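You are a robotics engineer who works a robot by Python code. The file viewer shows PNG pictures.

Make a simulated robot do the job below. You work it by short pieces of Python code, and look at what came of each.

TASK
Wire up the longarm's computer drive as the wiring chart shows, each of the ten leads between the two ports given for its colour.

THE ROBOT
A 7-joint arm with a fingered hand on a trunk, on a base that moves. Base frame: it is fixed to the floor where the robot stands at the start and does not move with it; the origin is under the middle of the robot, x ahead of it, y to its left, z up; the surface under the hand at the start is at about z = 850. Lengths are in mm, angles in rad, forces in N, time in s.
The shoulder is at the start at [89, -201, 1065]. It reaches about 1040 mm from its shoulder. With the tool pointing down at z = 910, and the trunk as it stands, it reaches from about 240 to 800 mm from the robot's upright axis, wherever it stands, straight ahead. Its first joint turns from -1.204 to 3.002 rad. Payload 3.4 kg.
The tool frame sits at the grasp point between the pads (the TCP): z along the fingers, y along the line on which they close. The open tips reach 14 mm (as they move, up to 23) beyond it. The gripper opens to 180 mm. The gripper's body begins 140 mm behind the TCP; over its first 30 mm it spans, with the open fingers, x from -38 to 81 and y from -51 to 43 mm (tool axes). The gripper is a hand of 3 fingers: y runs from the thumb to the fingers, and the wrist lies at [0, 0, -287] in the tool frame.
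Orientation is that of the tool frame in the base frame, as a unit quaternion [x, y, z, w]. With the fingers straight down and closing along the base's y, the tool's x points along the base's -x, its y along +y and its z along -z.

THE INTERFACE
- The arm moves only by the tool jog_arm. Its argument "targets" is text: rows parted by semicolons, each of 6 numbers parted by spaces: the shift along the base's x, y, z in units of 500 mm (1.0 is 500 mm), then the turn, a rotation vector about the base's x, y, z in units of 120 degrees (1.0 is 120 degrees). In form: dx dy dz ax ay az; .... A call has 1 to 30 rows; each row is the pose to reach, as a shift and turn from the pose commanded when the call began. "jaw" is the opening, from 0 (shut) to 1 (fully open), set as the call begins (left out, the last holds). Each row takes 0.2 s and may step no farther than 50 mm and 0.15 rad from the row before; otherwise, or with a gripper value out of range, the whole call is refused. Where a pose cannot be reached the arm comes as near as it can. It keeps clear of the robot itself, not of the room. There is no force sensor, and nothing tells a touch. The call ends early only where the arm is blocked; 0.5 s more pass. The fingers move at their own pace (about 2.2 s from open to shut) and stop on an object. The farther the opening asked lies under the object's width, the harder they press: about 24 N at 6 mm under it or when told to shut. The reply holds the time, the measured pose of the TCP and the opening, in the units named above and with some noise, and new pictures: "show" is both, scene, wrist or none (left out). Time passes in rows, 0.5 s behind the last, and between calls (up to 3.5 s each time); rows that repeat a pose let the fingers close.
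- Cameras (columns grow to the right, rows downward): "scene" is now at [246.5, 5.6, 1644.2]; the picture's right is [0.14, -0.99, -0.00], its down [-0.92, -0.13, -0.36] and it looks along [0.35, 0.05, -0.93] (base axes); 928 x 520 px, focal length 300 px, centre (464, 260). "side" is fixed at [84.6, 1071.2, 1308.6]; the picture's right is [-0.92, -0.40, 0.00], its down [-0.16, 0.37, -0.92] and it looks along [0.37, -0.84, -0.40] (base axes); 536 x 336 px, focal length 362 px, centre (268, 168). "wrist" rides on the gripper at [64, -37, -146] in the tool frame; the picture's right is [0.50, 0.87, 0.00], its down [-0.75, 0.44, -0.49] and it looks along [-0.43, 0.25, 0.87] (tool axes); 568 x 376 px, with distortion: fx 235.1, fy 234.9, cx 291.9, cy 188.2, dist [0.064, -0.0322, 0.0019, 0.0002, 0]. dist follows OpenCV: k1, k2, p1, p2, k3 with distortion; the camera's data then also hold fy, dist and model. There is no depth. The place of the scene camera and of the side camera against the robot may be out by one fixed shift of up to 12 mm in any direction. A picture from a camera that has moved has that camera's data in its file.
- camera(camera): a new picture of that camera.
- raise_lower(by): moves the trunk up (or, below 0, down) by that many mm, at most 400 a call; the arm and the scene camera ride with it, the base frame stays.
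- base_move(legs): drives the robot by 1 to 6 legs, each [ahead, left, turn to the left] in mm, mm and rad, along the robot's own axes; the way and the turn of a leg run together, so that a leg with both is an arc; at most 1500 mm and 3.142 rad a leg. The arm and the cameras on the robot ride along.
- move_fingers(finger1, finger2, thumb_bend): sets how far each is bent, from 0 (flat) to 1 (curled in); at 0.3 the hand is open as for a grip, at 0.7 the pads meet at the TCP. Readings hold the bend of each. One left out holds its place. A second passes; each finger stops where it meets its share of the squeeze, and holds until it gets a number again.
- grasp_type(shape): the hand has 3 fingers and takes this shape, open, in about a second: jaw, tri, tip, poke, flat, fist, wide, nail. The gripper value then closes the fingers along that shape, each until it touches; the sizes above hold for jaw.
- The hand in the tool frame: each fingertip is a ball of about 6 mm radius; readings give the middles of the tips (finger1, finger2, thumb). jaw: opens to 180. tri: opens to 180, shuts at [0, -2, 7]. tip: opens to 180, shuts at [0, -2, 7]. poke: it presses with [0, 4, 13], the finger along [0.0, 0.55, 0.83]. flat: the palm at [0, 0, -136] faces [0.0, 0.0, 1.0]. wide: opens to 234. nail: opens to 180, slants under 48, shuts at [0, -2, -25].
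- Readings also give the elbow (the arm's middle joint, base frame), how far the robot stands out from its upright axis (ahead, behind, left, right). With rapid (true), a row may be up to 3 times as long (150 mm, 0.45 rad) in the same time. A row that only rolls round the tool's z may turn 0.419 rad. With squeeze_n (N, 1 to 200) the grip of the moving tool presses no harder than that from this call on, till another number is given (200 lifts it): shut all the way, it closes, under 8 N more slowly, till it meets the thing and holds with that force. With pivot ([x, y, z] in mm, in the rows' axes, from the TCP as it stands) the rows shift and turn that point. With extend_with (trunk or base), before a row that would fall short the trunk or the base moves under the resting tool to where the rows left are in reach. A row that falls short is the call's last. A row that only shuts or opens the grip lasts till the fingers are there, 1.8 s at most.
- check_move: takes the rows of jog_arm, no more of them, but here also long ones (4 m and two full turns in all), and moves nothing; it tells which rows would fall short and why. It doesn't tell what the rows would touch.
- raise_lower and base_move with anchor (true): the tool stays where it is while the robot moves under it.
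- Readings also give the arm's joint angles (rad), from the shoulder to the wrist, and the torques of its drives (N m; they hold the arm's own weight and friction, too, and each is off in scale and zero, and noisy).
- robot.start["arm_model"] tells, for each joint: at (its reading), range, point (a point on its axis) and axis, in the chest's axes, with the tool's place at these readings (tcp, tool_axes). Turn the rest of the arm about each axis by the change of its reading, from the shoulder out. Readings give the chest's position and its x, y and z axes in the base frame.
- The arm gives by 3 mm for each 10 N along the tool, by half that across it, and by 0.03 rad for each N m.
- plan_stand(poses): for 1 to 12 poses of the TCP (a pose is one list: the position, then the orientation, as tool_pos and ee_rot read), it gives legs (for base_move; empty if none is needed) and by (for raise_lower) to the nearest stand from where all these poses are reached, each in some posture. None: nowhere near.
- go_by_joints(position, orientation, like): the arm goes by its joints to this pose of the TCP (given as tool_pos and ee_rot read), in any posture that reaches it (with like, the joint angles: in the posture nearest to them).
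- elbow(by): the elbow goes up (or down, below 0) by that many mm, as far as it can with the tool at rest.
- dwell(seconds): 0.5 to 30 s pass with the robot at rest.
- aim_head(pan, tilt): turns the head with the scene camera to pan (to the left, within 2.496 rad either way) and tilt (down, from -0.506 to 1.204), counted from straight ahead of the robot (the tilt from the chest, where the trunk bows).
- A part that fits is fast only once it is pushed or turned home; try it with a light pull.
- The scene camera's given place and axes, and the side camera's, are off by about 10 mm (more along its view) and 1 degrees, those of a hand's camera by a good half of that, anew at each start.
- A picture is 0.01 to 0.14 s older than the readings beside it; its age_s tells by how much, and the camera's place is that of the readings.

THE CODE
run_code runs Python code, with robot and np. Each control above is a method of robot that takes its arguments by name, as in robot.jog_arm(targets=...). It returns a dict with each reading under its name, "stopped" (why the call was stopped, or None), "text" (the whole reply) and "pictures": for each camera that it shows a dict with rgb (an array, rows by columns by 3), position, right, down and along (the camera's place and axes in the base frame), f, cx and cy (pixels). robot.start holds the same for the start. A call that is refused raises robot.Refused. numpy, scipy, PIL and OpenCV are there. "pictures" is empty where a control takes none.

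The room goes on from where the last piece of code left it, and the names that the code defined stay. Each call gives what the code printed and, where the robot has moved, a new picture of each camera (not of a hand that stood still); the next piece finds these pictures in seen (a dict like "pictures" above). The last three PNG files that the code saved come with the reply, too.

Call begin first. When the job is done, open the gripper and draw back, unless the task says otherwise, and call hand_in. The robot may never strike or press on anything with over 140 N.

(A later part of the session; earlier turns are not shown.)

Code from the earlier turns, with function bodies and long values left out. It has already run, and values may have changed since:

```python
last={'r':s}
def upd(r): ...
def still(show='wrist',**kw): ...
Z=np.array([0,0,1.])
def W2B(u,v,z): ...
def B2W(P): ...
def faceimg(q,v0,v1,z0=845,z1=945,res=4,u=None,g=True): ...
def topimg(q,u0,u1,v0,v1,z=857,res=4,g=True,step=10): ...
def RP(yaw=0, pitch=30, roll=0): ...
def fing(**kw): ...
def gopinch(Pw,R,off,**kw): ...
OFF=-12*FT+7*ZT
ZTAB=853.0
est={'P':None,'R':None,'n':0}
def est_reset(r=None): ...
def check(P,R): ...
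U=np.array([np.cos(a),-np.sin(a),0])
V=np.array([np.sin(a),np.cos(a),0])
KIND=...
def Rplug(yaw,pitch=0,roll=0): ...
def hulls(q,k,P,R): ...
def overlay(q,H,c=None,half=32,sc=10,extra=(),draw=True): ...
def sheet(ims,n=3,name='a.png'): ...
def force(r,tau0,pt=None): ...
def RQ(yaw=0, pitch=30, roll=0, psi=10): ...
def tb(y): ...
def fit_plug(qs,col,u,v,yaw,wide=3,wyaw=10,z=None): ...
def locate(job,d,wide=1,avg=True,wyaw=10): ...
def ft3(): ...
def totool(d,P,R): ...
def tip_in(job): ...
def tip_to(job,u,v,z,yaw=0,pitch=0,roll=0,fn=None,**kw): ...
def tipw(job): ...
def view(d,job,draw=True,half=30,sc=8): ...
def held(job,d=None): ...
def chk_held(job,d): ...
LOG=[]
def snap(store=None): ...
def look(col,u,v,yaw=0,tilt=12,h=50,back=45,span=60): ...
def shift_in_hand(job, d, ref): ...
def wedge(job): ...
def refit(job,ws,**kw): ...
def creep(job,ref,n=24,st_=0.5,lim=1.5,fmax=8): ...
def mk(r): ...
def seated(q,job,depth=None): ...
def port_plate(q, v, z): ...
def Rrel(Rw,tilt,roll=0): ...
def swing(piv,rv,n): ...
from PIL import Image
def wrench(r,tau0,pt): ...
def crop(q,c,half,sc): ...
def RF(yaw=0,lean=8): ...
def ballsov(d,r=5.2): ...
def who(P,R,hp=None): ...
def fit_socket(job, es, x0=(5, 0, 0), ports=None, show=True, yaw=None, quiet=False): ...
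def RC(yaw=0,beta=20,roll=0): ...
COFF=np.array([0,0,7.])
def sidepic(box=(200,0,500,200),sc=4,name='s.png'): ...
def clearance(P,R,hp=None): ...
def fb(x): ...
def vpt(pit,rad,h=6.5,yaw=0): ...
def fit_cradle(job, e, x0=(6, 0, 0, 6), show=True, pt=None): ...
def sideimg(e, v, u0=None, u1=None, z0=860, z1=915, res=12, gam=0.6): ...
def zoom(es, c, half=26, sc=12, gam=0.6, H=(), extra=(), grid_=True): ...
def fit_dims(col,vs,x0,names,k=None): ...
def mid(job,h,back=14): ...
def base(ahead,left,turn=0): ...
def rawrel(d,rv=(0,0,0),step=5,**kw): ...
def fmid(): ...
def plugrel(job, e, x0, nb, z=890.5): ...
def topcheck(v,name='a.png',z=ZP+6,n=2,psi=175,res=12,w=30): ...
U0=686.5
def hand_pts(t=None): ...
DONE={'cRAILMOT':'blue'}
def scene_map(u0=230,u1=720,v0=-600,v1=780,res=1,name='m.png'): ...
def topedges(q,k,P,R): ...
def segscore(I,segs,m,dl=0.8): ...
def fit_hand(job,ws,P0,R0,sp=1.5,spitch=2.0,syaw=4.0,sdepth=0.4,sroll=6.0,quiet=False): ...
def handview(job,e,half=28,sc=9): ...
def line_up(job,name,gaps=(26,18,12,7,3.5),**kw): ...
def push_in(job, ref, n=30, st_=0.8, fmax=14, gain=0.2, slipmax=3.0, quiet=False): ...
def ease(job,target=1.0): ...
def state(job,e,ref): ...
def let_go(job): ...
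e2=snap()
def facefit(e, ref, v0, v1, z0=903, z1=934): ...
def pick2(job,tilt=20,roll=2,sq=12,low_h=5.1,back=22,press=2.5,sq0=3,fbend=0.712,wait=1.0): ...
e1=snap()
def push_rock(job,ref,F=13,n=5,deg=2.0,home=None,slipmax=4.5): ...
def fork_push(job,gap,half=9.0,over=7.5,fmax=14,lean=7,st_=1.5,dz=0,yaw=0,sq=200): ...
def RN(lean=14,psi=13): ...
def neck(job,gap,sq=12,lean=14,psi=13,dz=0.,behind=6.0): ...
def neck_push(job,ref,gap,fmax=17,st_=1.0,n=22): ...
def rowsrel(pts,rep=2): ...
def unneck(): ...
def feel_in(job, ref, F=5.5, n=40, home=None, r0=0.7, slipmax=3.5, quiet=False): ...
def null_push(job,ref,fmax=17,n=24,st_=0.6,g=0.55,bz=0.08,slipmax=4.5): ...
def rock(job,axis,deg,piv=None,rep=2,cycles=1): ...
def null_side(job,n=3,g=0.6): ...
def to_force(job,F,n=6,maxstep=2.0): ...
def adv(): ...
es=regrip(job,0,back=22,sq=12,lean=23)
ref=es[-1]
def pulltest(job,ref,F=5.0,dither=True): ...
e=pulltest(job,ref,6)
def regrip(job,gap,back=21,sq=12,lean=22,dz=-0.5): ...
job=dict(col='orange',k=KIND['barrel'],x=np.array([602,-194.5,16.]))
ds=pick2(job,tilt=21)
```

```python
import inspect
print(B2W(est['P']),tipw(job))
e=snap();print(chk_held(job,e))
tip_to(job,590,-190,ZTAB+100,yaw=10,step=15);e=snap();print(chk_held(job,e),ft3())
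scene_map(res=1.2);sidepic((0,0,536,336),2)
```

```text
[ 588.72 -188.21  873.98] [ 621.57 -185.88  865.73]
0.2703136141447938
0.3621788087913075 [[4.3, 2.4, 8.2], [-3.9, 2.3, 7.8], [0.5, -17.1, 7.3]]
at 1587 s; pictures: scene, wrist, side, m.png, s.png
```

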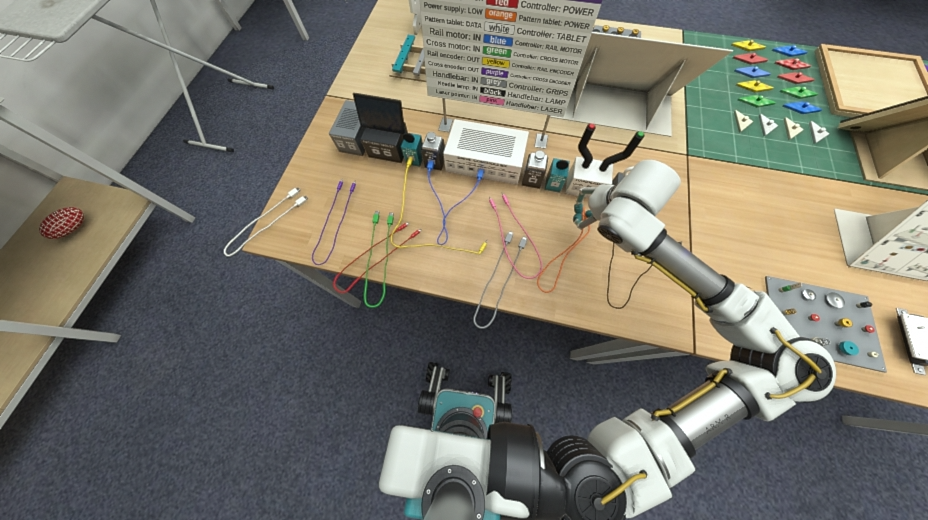

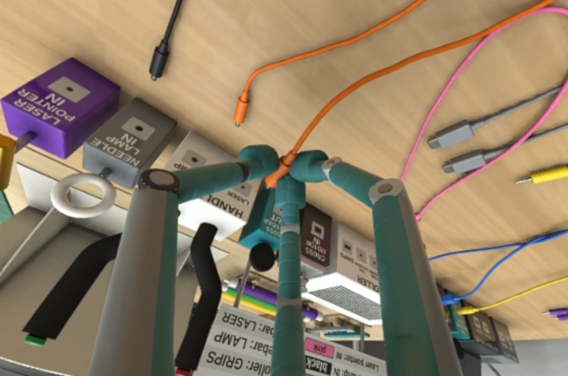

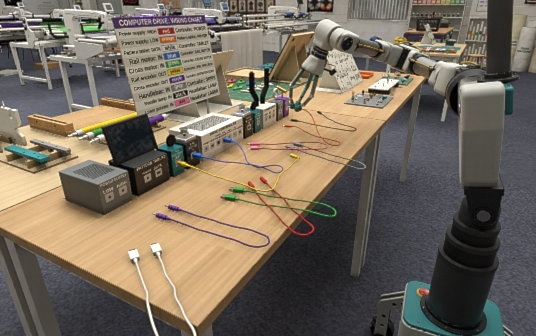

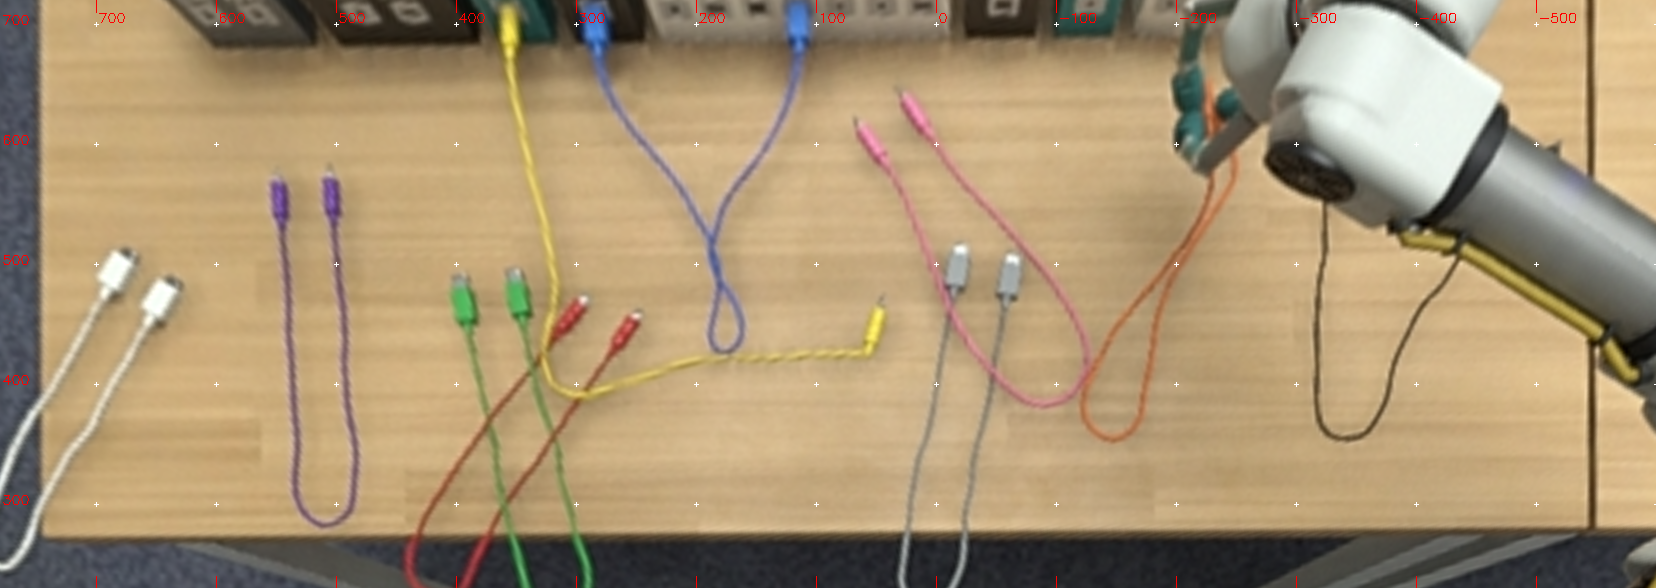

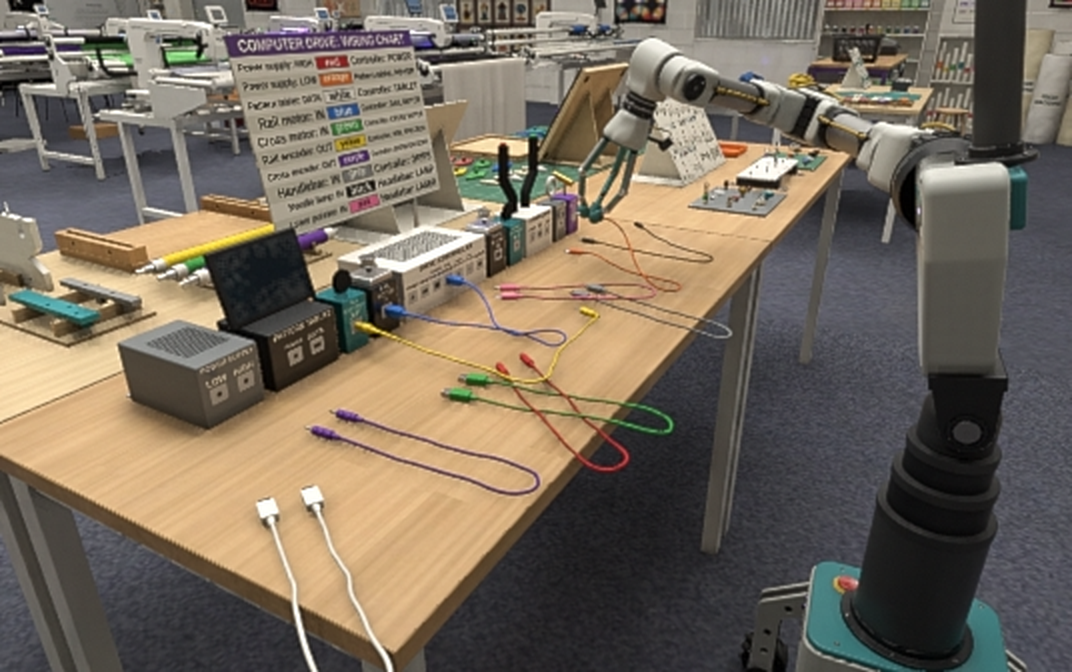

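```python
print({k:v for k,v in last['r'].items() if k not in('pictures','text')})
for u,v,h,pit in [(540,-190,640,0),(540,-190,640,25),(500,-190,640,40),(540,-190,500,0)]:
    R=Rplug(0,pit,0)*job['Rin'].inv();P=W2B(u,v,ZTAB+h)-R.apply(tip_in(job))
    print(u,v,h,pit,check(P,R))
```

```text
{'stopped': None, 'time': 1586.9, 'tool_pos': [537.0, -242.8, 961.0], 'ee_rot': [-0.033, 0.981, 0.026, 0.189], 'width': 7.9, 'shape': 'jaw', 'bend': [0.7, 0.7, 0.65], 'fingertips': [[4.3, 2.4, 8.2], [-3.9, 2.3, 7.8], [0.5, -17.1, 7.3]], 'joint angles': [1.906, 1.031, -1.403, 2.073, 1.477, -1.546, -0.599], 'joint torques': [18.9, -0.7, 8.5, -1.23, -1.32, 0.07, -0.1], 'elbow': [179.0, -507.1, 1127.0], "joints allow a turn about the tool's z of": [3.491, -2.269], 'trunk travel left (down, up)': [-202.0, 340.0], 'robot x, y, heading': [-123.0, 6.3, 0.002], 'stands out': [684.0, 283.0, 271.0, 595.0], 'chest position': [-58.6, 3.0, 1093.3], 'chest axes': [[0.981, 0.001, -0.194], [-0.0001, 1.0, 0.0049], [0.194, -0.0048, 0.981]], 'head pan, tilt': [0.141, 1.201]}
540 -190 640 0 would fall short: row 1 (row 1: joint 6 at its end (1 is at the shoulder); short by 60.0 mm and 0.017 rad; the last pose is in reach with the trunk moved by 200.0 mm; with extend_with the robot looks for a place from which the rows are in reach)
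fingertips at the last pose, as now bent (base frame): [[487.0, -227.0, 1493.0], [495.0, -228.0, 1496.0], [489.0, -246.0, 1495.0]]
540 -190 640 25 every row is in reach
fingertips at the last pose, as now bent (base frame): [[491.0, -227.0, 1479.0], [496.0, -228.0, 1485.0], [491.0, -247.0, 1482.0]]
500 -190 640 40 every row is in reach
fingertips at the last pose, as now bent (base frame): [[456.0, -224.0, 1472.0], [460.0, -224.0, 1479.0], [455.0, -243.0, 1475.0]]
540 -190 500 0 every row is in reach
fingertips at the last pose, as now bent (base frame): [[487.0, -227.0, 1353.0], [495.0, -228.0, 1356.0], [489.0, -246.0, 1355.0]]
at 1587 s; pictures: scene, wrist, side
```

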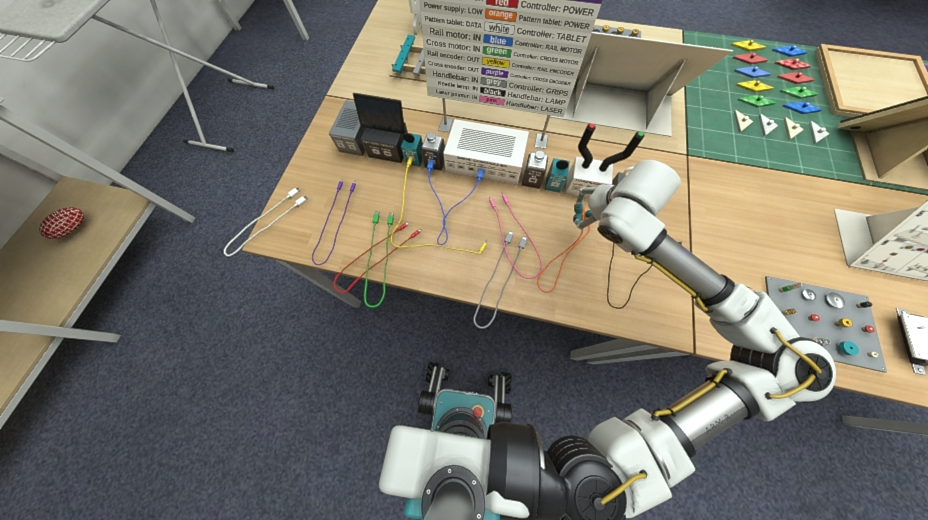

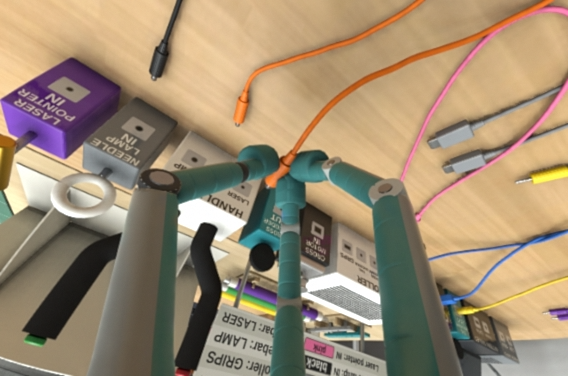

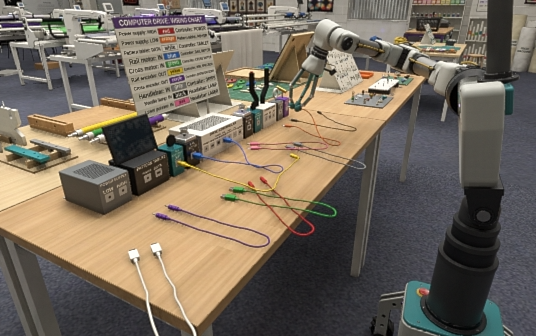

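```python
tip_to(job,570,-195,ZTAB+330,yaw=5,pitch=15,step=20);e=snap();print(chk_held(job,e),ft3())
tip_to(job,570,-200,ZTAB+600,yaw=0,pitch=25,step=15);e=snap();print(held(job,e),ft3())
sidepic((150,0,450,200),4)
```

```text
0.3459726401382766 [[4.3, 2.4, 8.2], [-3.9, 2.3, 7.8], [0.5, -17.1, 7.3]]
-0.037358819659627444 [[4.0, 2.3, 7.9], [-4.1, 2.0, 8.3], [0.4, -4.8, 6.8]]
at 1595 s; pictures: scene, wrist, side, s.png
```

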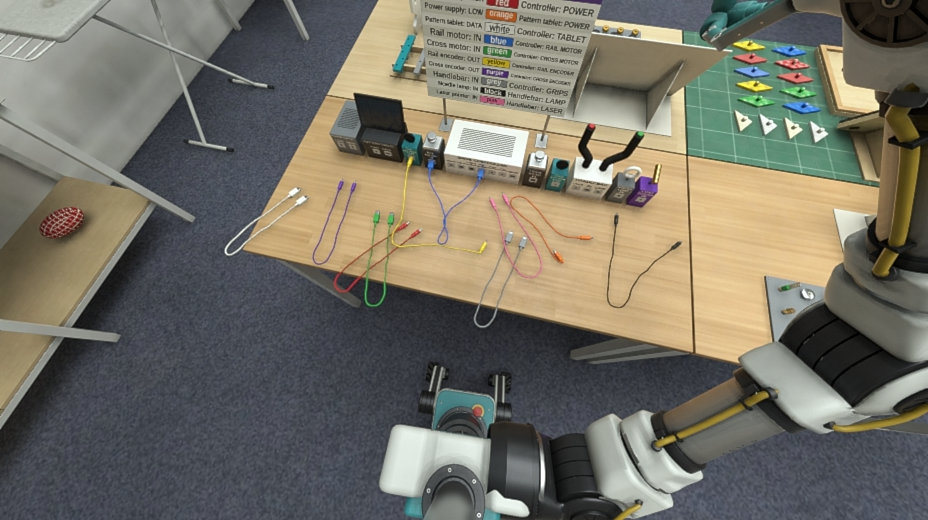

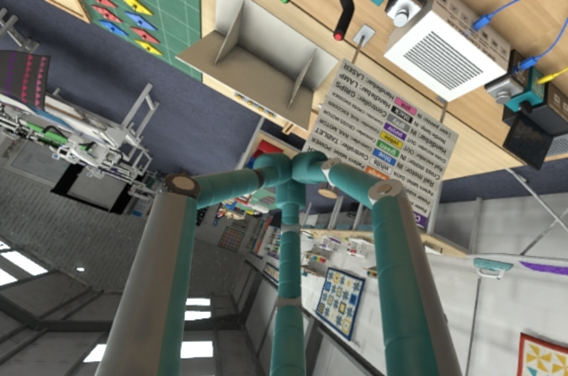

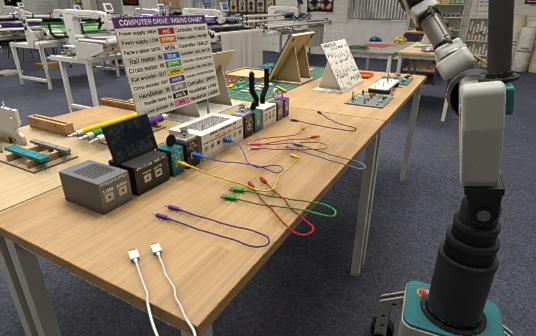

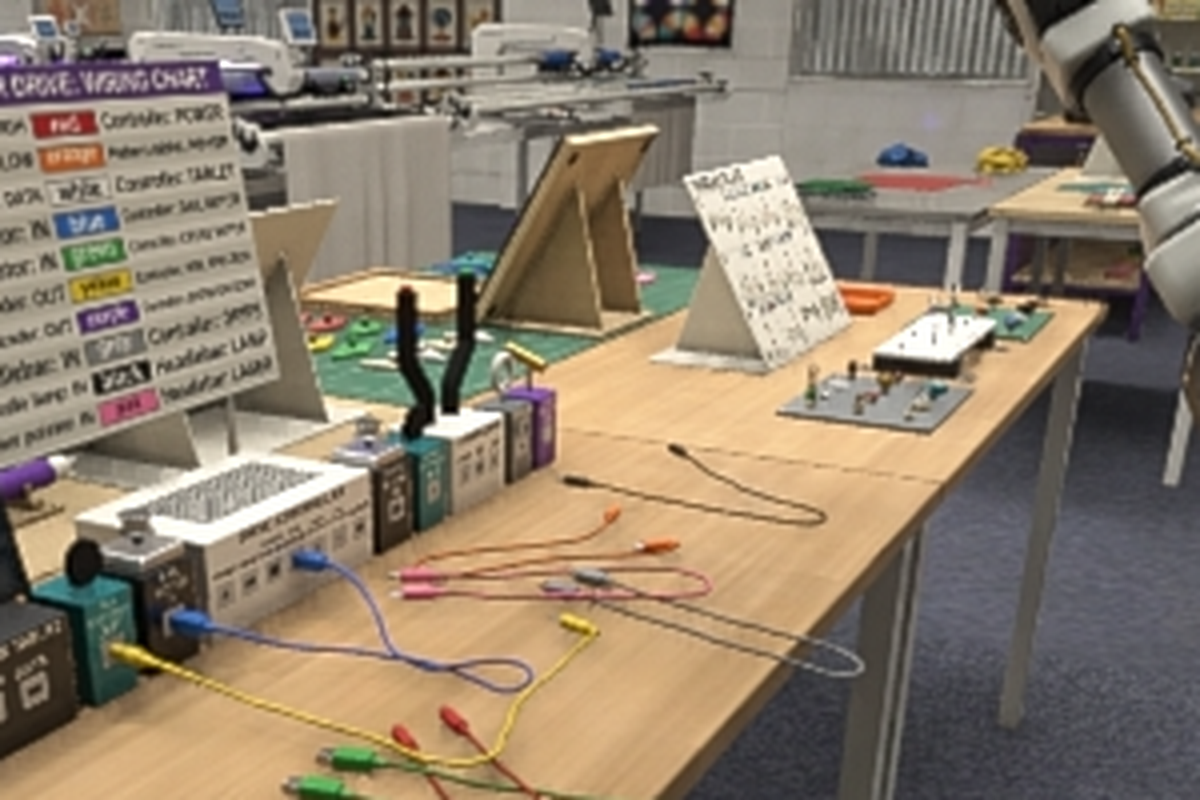

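```python
still('none',squeeze_n=200);fing(finger1=0.665,finger2=0.665,thumb_bend=0.6)
scene_map(res=1.2)
gopinch(W2B(480,-130,ZTAB+150),RP(0,10),OFF,step=35);d=snap()
Image.fromarray(topimg(d['q'],400,690,-300,100,res=3,step=20)).save('a.png')
```

```text
at 1601 s; pictures: scene, wrist, side, m.png, a.png
```

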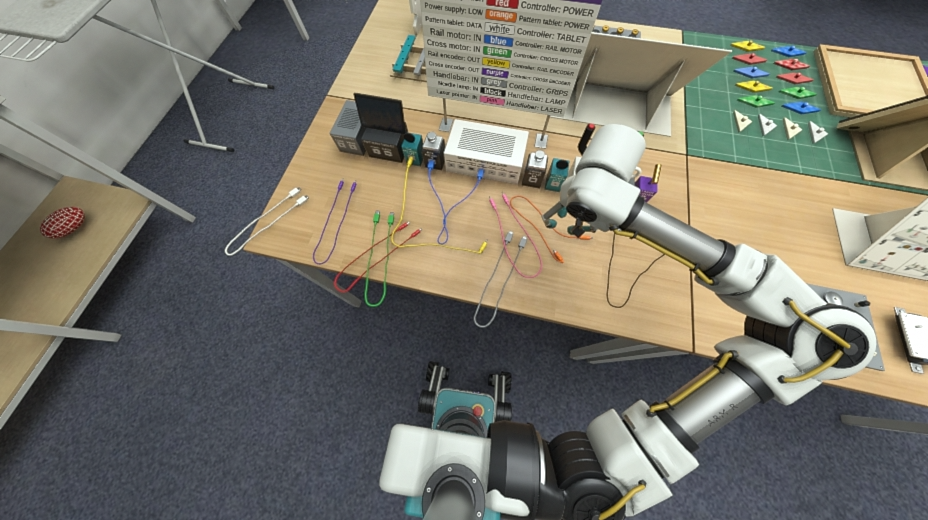

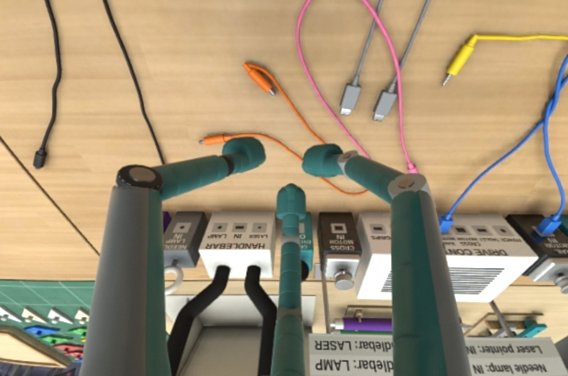

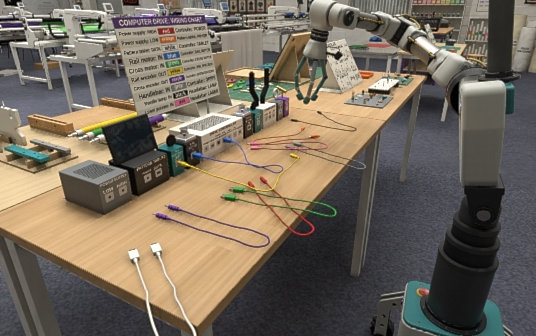

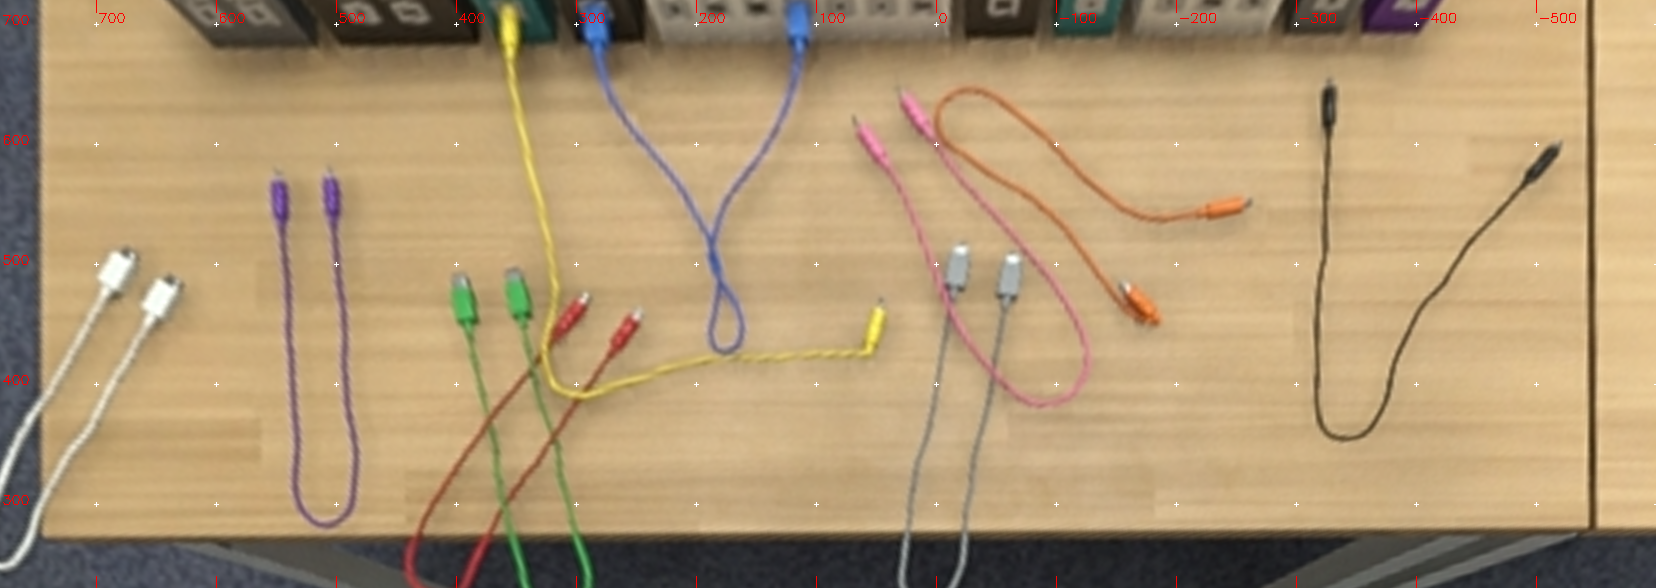

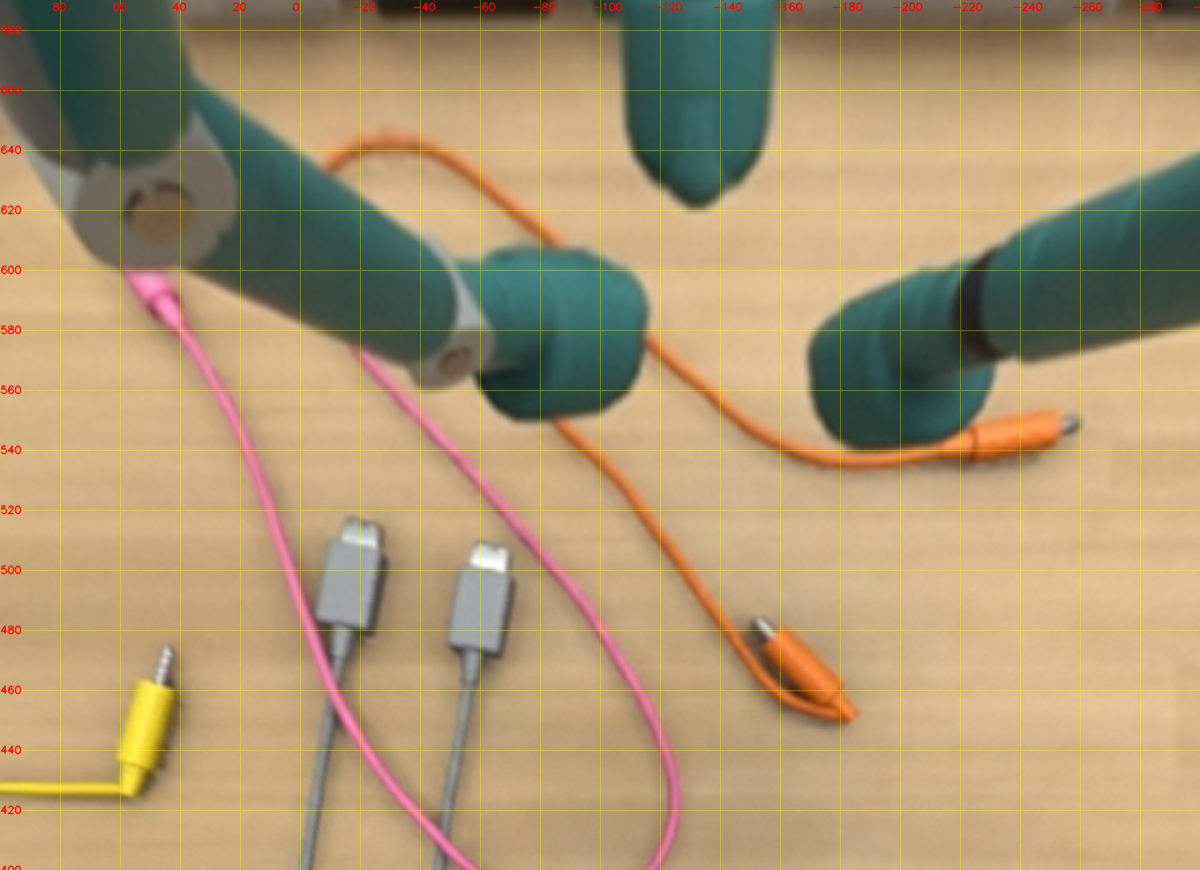

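```python
for e in LOG[-6:]:
    r=e['r'];print(r['time'],np.round(B2W(np.array(r['tool_pos']))),r['joint angles'],r['elbow'],r['width'],r['chest position'])
sheet([np.hstack([LOG[-4]['w']['rgb'],LOG[-3]['w']['rgb']])],1)
ims=[]
for e in LOG[-5:-2]: ims+=handview(job,e)[1:]
sheet(ims,3,'b.png')
print([ (j['range']) for j in robot.start['arm_model']['joints']] if 'joints' in robot.start['arm_model'] else robot.start['arm_model'])
```

```text
1584.3 [ 589. -188.  874.] [1.744, 1.012, -1.459, 1.986, 1.36, -1.382, -0.771] [185.1, -502.2, 1092.7] 7.9 [-60.0, 1.1, 1098.1]
1584.6 [ 589. -188.  874.] [1.744, 1.012, -1.459, 1.986, 1.36, -1.382, -0.771] [185.1, -502.2, 1092.7] 7.9 [-60.1, 1.1, 1098.1]
1586.9 [ 558. -191.  961.] [1.906, 1.031, -1.403, 2.073, 1.477, -1.546, -0.599] [179.0, -507.1, 1127.0] 7.9 [-58.6, 3.0, 1093.3]
1590.3 [ 537. -191. 1182.] [2.161, 0.962, -1.185, 2.039, 1.534, -1.777, -0.51] [177.9, -492.7, 1198.1] 7.8 [-58.9, 3.1, 1093.3]
1595.2 [ 537. -192. 1447.] [2.625, 0.625, -1.314, 1.403, 1.525, -1.885, -0.724] [163.1, -391.7, 1349.5] 0.1 [-60.6, 3.4, 1096.5]
1601.4 [ 490. -129. 1013.] [2.274, 0.827, -1.653, 2.009, 1.84, -1.644, 0.225] [203.2, -457.6, 1230.4] 24.2 [-60.4, 3.9, 1095.9]
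{'at': [2.54626, 0.20455, -1.372, 1.34076, 2.26439, -2.00905, -0.19862], 'range': [[-1.15192, 2.96706], [-0.40143, 2.56563], [-2.56563, 2.56563], [0.03491, 2.51327], [-2.86234, 2.86234], [-2.00713, 2.00713], [-3.00197, 3.00197]], 'point': [[15.3, -123.7, 0.1], [15.3, -198.6, 0.3], [78.2, -221.9, 94.2], [223.5, -245.4, 322.1], [249.2, -157.7, 396.8], [330.1, 44.0, 521.4], [343.2, 43.8, 468.0]], 'axis': [[-0.0005, -1.0, 0.0021], [0.8304, -0.0016, -0.5572], [0.5455, -0.2017, 0.8135], [-0.8365, -0.1919, 0.5133], [0.0732, 0.8892, 0.4517], [0.9524, -0.1968, 0.233], [0.237, -0.0033, -0.9715]], 'slides': [False, False, False, False, False, False, False], 'tcp': [398.2, 43.1, 242.4], 'tool_axes': [[-0.9715, -0.0006, -0.237], [0.0002, 1.0, -0.0034], [0.237, -0.0033, -0.9715]]}
at 1601 s; pictures: a.png, b.png
```

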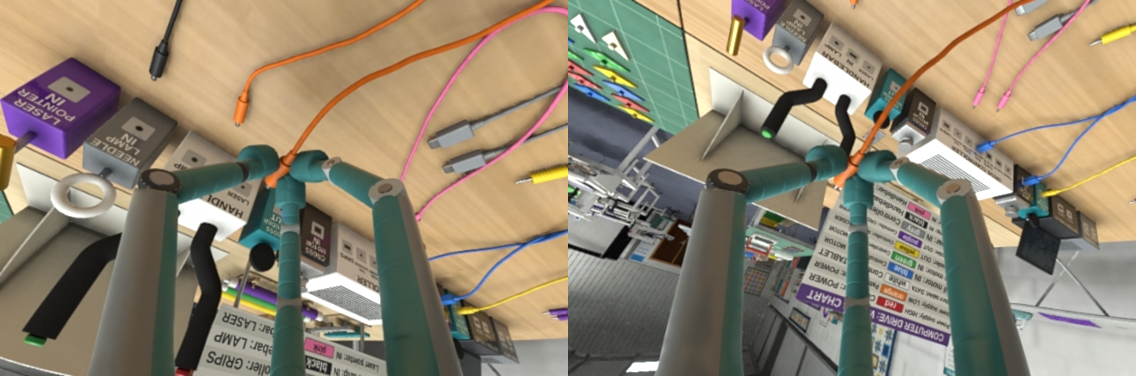

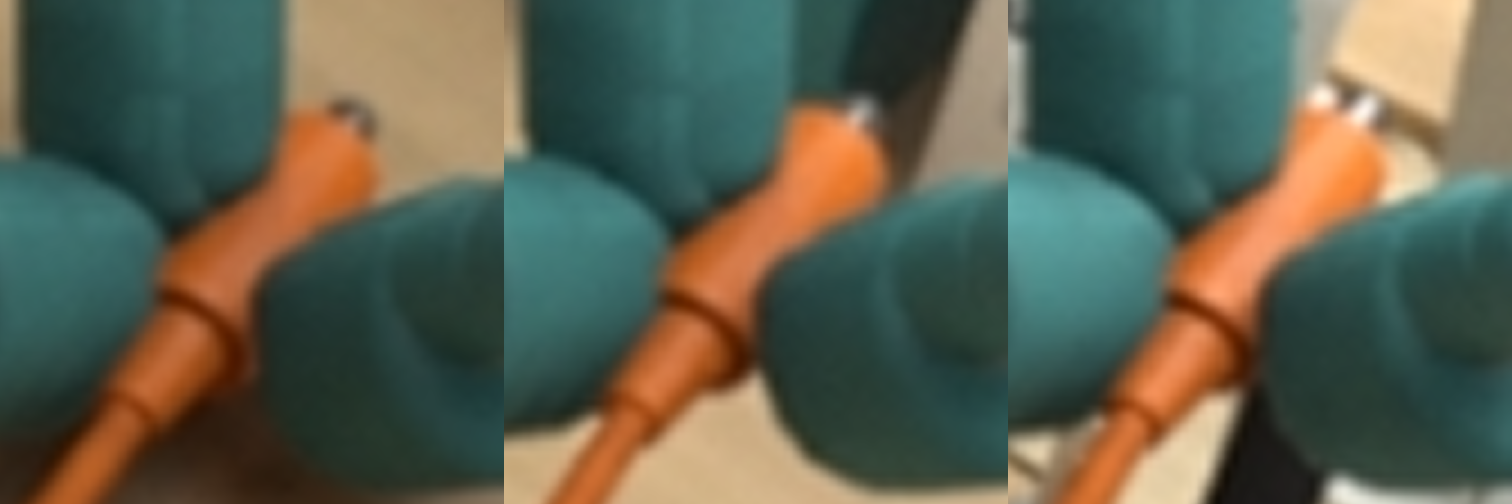

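```python
def stand(vs,ub=-125,anchor=False):
    # base so that the shoulder is at v=vs and the base's middle at u=ub
    x,y,h=last['r']['robot x, y, heading'];T=W2B(ub,vs+201,0)[:2]-[x,y]
    c,s_=np.cos(h),np.sin(h);a,l=c*T[0]+s_*T[1],-s_*T[0]+c*T[1]
    kw=dict(anchor=True) if anchor else {}
    upd(robot.base_move(legs=[[float(a),float(l),float(-h) if abs(h)>0.01 else 0]],**kw));upd(robot.dwell(seconds=2));r=still('none');est_reset(r);print('base at',r['robot x, y, heading'],'tool',np.round(B2W(est['P'])))
stand(20)
job=dict(col='orange',k=KIND['barrel'],x=np.array([545,-238,-80.]))
off=np.array([0,2.4-5.2-5.25-1.2,7.])
gopinch(W2B(545,-220,ZTAB+90),RQ(-40,15,0,0),off,step=35)
gopinch(mid(job,45,22),RQ(-80,20,2,0),off,step=35);d=snap();PR=locate(job,d,4,False)
print(last['r']['joint angles'])
sheet([overlay(d['q'],hulls(d['q'],job['k'],*PR),half=50,sc=6)],1)
```

```text
base at [-98.6, 237.5, -0.001] tool [ 489.  103. 1013.]
fit [ 544.35 -237.7   -79.52] 0.9
[2.039, 1.129, -1.759, 1.747, 1.367, -1.759, 0.492]
at 1612 s; pictures: scene, wrist, side, a.png
```

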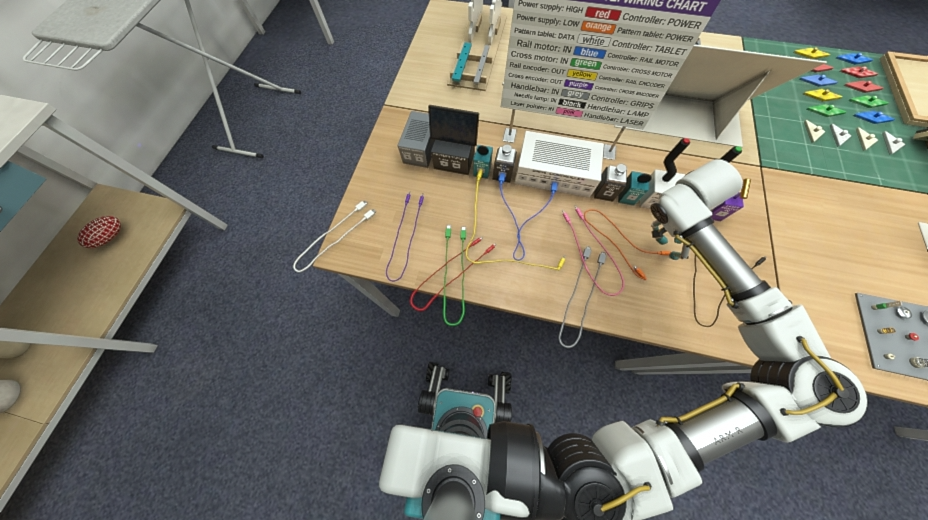

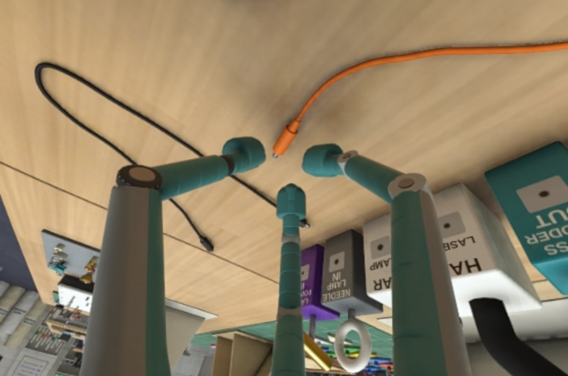

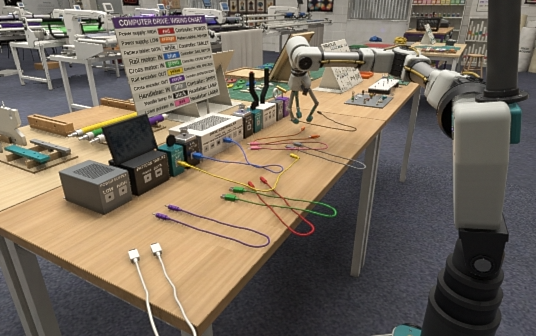

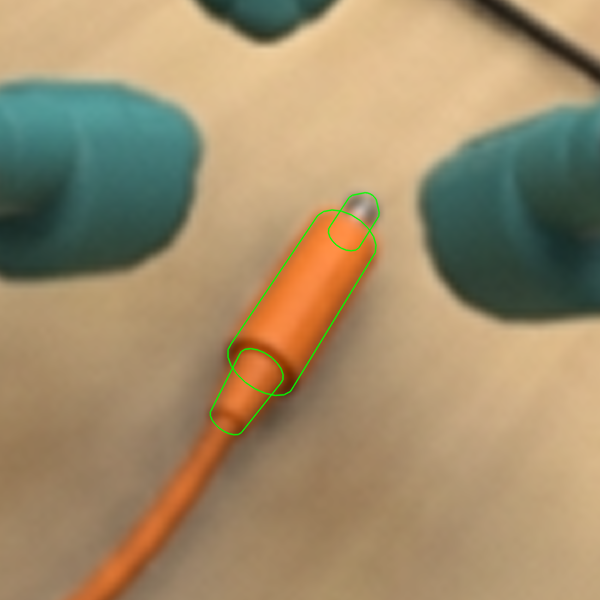

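```python
ds=pick2(job,tilt=20)
refit(job,[ds[-1]['w'],snap()['w']],spitch=1.0)
tip_to(job,555,-235,ZTAB+70,yaw=-70,step=12);e=snap();print(chk_held(job,e))
tip_to(job,590,-120,ZTAB+80,yaw=0,step=20);e=snap();print(chk_held(job,e))
tip_to(job,600,150,ZTAB+85,yaw=25,step=20);e=snap();print(chk_held(job,e),shift_in_hand(job,e,ds[-1]))
scene_map(res=1.2)
```

```text
preset [[5.3, 1.5, 6.3], [-4.7, 2.2, 6.4], [0.7, -21.7, 7.0]]
fit [ 544.58 -237.42  -79.32] 0.78
fit [ 543.86 -237.8   -78.99] 0.65
fit [ 544.39 -237.    -79.85] 0.84
shut [[5.0, 1.9, 7.4], [-4.0, 2.5, 7.6], [0.6, -18.5, 7.5]] 11.1
hand fit: shift [ 1.15 -0.01  0.04] yaw,pitch,roll [ 1.57 -0.28 -0.  ] score 6.14 0.52
[[-25.5, 8.8, -0.8], [-17.0, 9.2, 2.1], [-21.6, -11.7, -0.1]]
pressed [[5.0, 1.9, 7.4], [-4.0, 2.5, 7.6], [0.6, -18.5, 7.5]] [ 0.02 -0.32  4.67] [-0.16  0.85  1.  ]
squeezed [[4.5, 3.6, 7.4], [-4.0, 2.5, 7.6], [-0.4, -16.2, 6.6]] [-0.55 -0.67  4.29] [0.57 1.18 0.98]
lifted [[4.5, 3.6, 7.4], [-4.0, 2.5, 7.6], [-0.4, -16.2, 6.6]] [0.89 0.77 0.97]
hand fit: shift [0.24 0.49 0.03] yaw,pitch,roll [-0.51  0.01 -0.  ] score 5.87 0.32
in hand [-19.74  -6.25  15.05] [-0.94  0.01  0.35] tips on plug [[-25.3, 10.0, -0.9], [-17.3, 8.8, 1.8], [-21.1, -9.9, 0.9]]
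0.34544203760038267
0.31302512175661734
0.2897259238956716 [-0.01  0.03  0.96]
at 1634 s; pictures: scene, wrist, side, m.png
```

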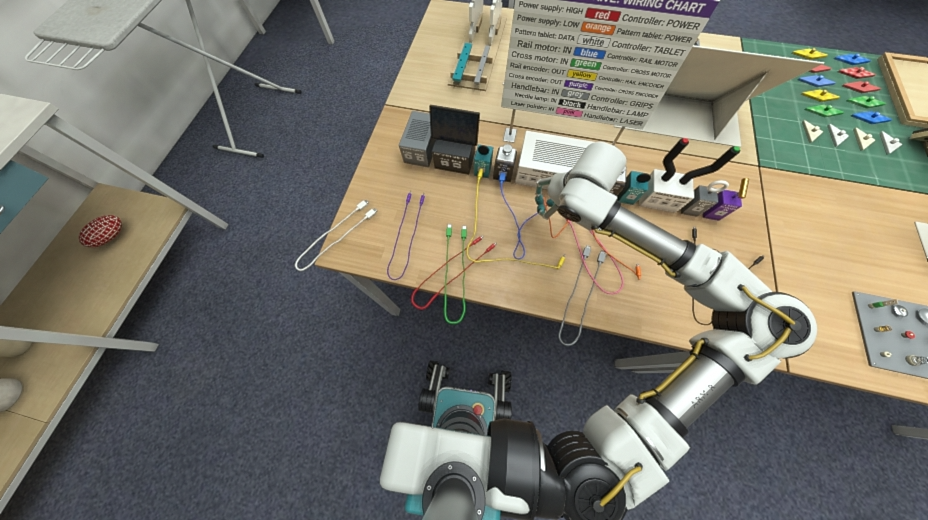

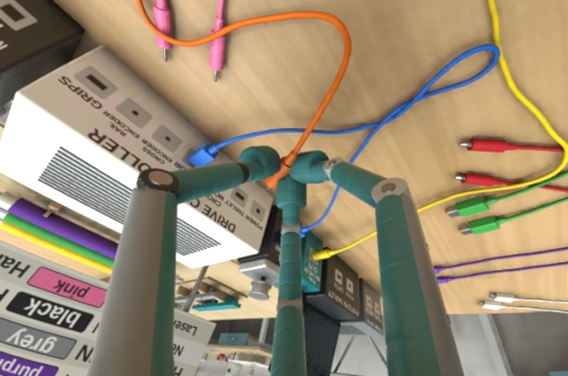

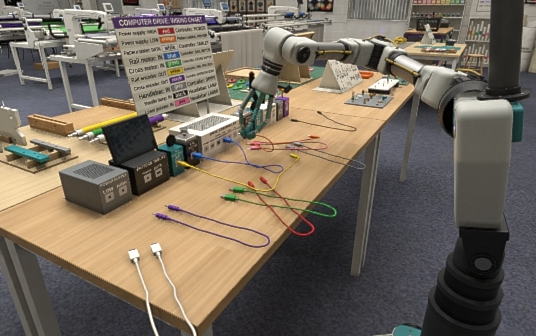

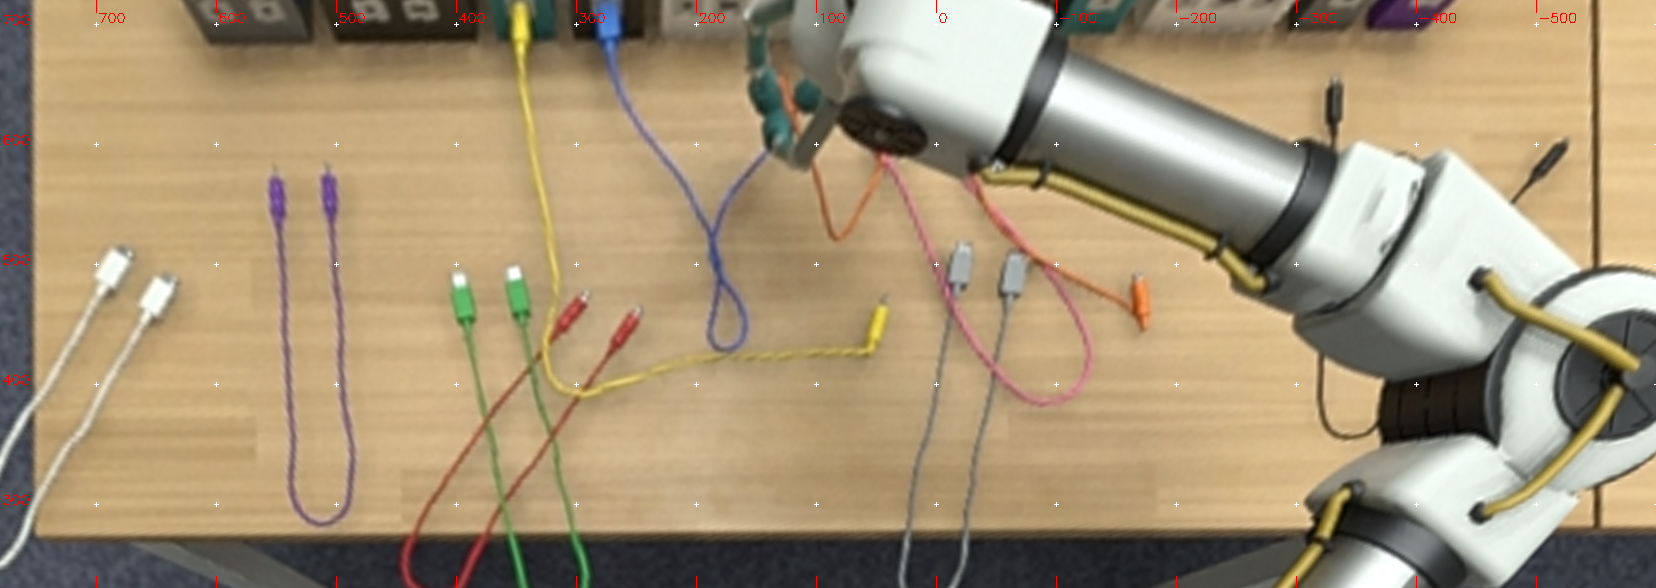

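```python
ref0=ds[-1]
tip_to(job,610,250,ZTAB+130,yaw=35,step=10);e=snap();print(chk_held(job,e),shift_in_hand(job,e,ref0))
stand(330,anchor=True);e=snap();print(chk_held(job,e),shift_in_hand(job,e,ref0),tipw(job))
tip_to(job,610,330,ZTAB+150,yaw=45,step=8);e=snap();print(chk_held(job,e),shift_in_hand(job,e,ref0))
scene_map(res=1.2)
```

```text
0.3176789461130546 [-0.   -0.09  0.95]
base at [-75.6, 540.0, -0.002] tool [579. 236. 991.]
0.28529421262099014 [ 0.02 -0.18  0.94] [609.06 250.06 983.47]
0.25512023358353375 [-0.04 -0.23  0.94]
at 1649 s; pictures: scene, wrist, side, m.png
```

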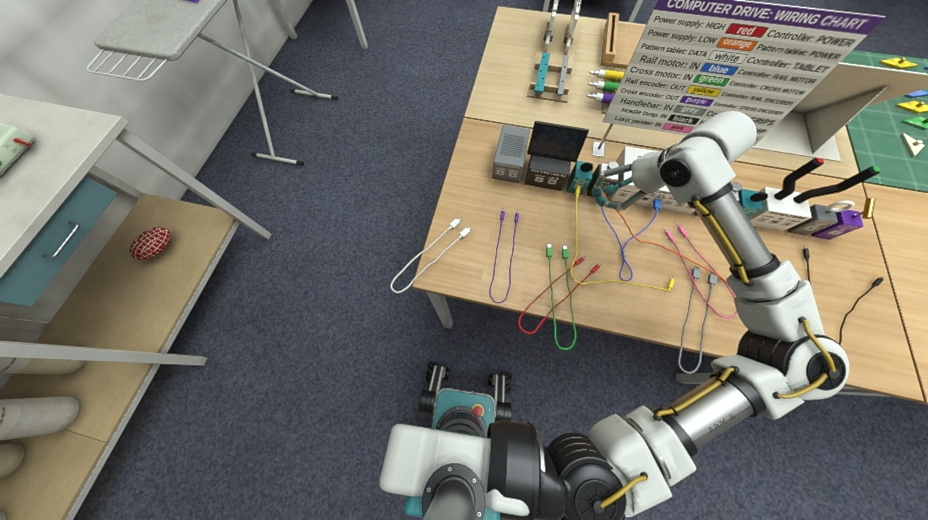

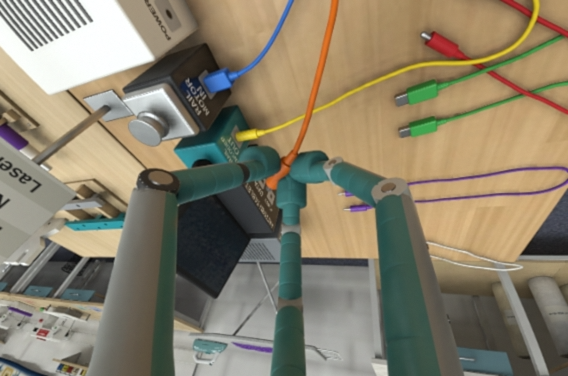

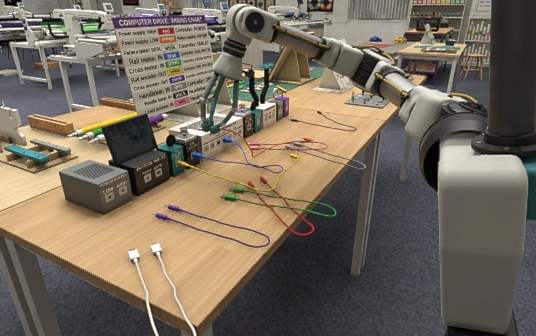

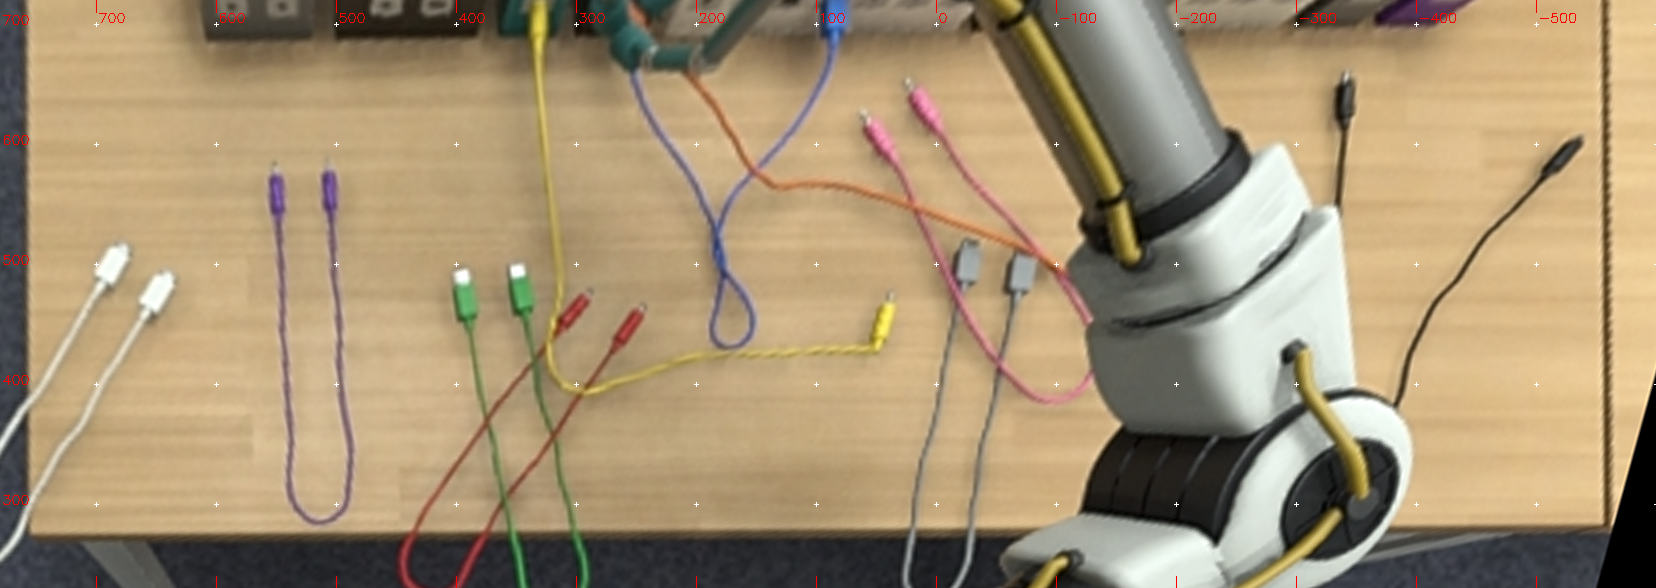

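```python
tip_to(job,620,450,ZTAB+150,yaw=45,step=8);e=snap();print(chk_held(job,e),shift_in_hand(job,e,ref0))
stand(390,anchor=True)
tip_to(job,600,640,ZTAB+140,yaw=45,step=8);e=snap();print(chk_held(job,e),shift_in_hand(job,e,ref0))
scene_map(res=1.2)
tip_to(job,600,540,ZTAB+60,yaw=0,step=15);e=snap();print(chk_held(job,e),shift_in_hand(job,e,ref0));e1=e
tip_to(job,600,420,ZTAB+60,yaw=0,step=15);e2=snap()
Image.fromarray(np.vstack([faceimg(e1['q'],370,640,res=4),faceimg(e2['q'],370,640,res=4)])).save('a.png')
```

```text
0.25598521020100035 [ 0.03 -0.58  0.92]
base at [-66.9, 600.2, -0.005] tool [ 592.  431. 1012.]
Traceback (most recent call last):
  File "code171", line 3, in <module>
    tip_to(job,600,640,ZTAB+140,yaw=45,step=8);e=snap();print(chk_held(job,e),shift_in_hand(job,e,ref0))
                                                              ~~~~~~~~^^^^^^^
  File "code57", line 5, in chk_held
    sheet([view(d,job,half=45,sc=8)],1);raise RuntimeError('grip changed %.2f %s'%(h,ft3()))
                                        ^^^^^^^^^^^^^^^^^^^^^^^^^^^^^^^^^^^^^^^^^^^^^^^^^^^^
RuntimeError: grip changed -0.03 [[3.5, 1.5, 7.8], [-3.6, 1.2, 8.1], [0.0, -4.9, 7.6]]
at 1665 s; pictures: scene, wrist, side, a.png
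```

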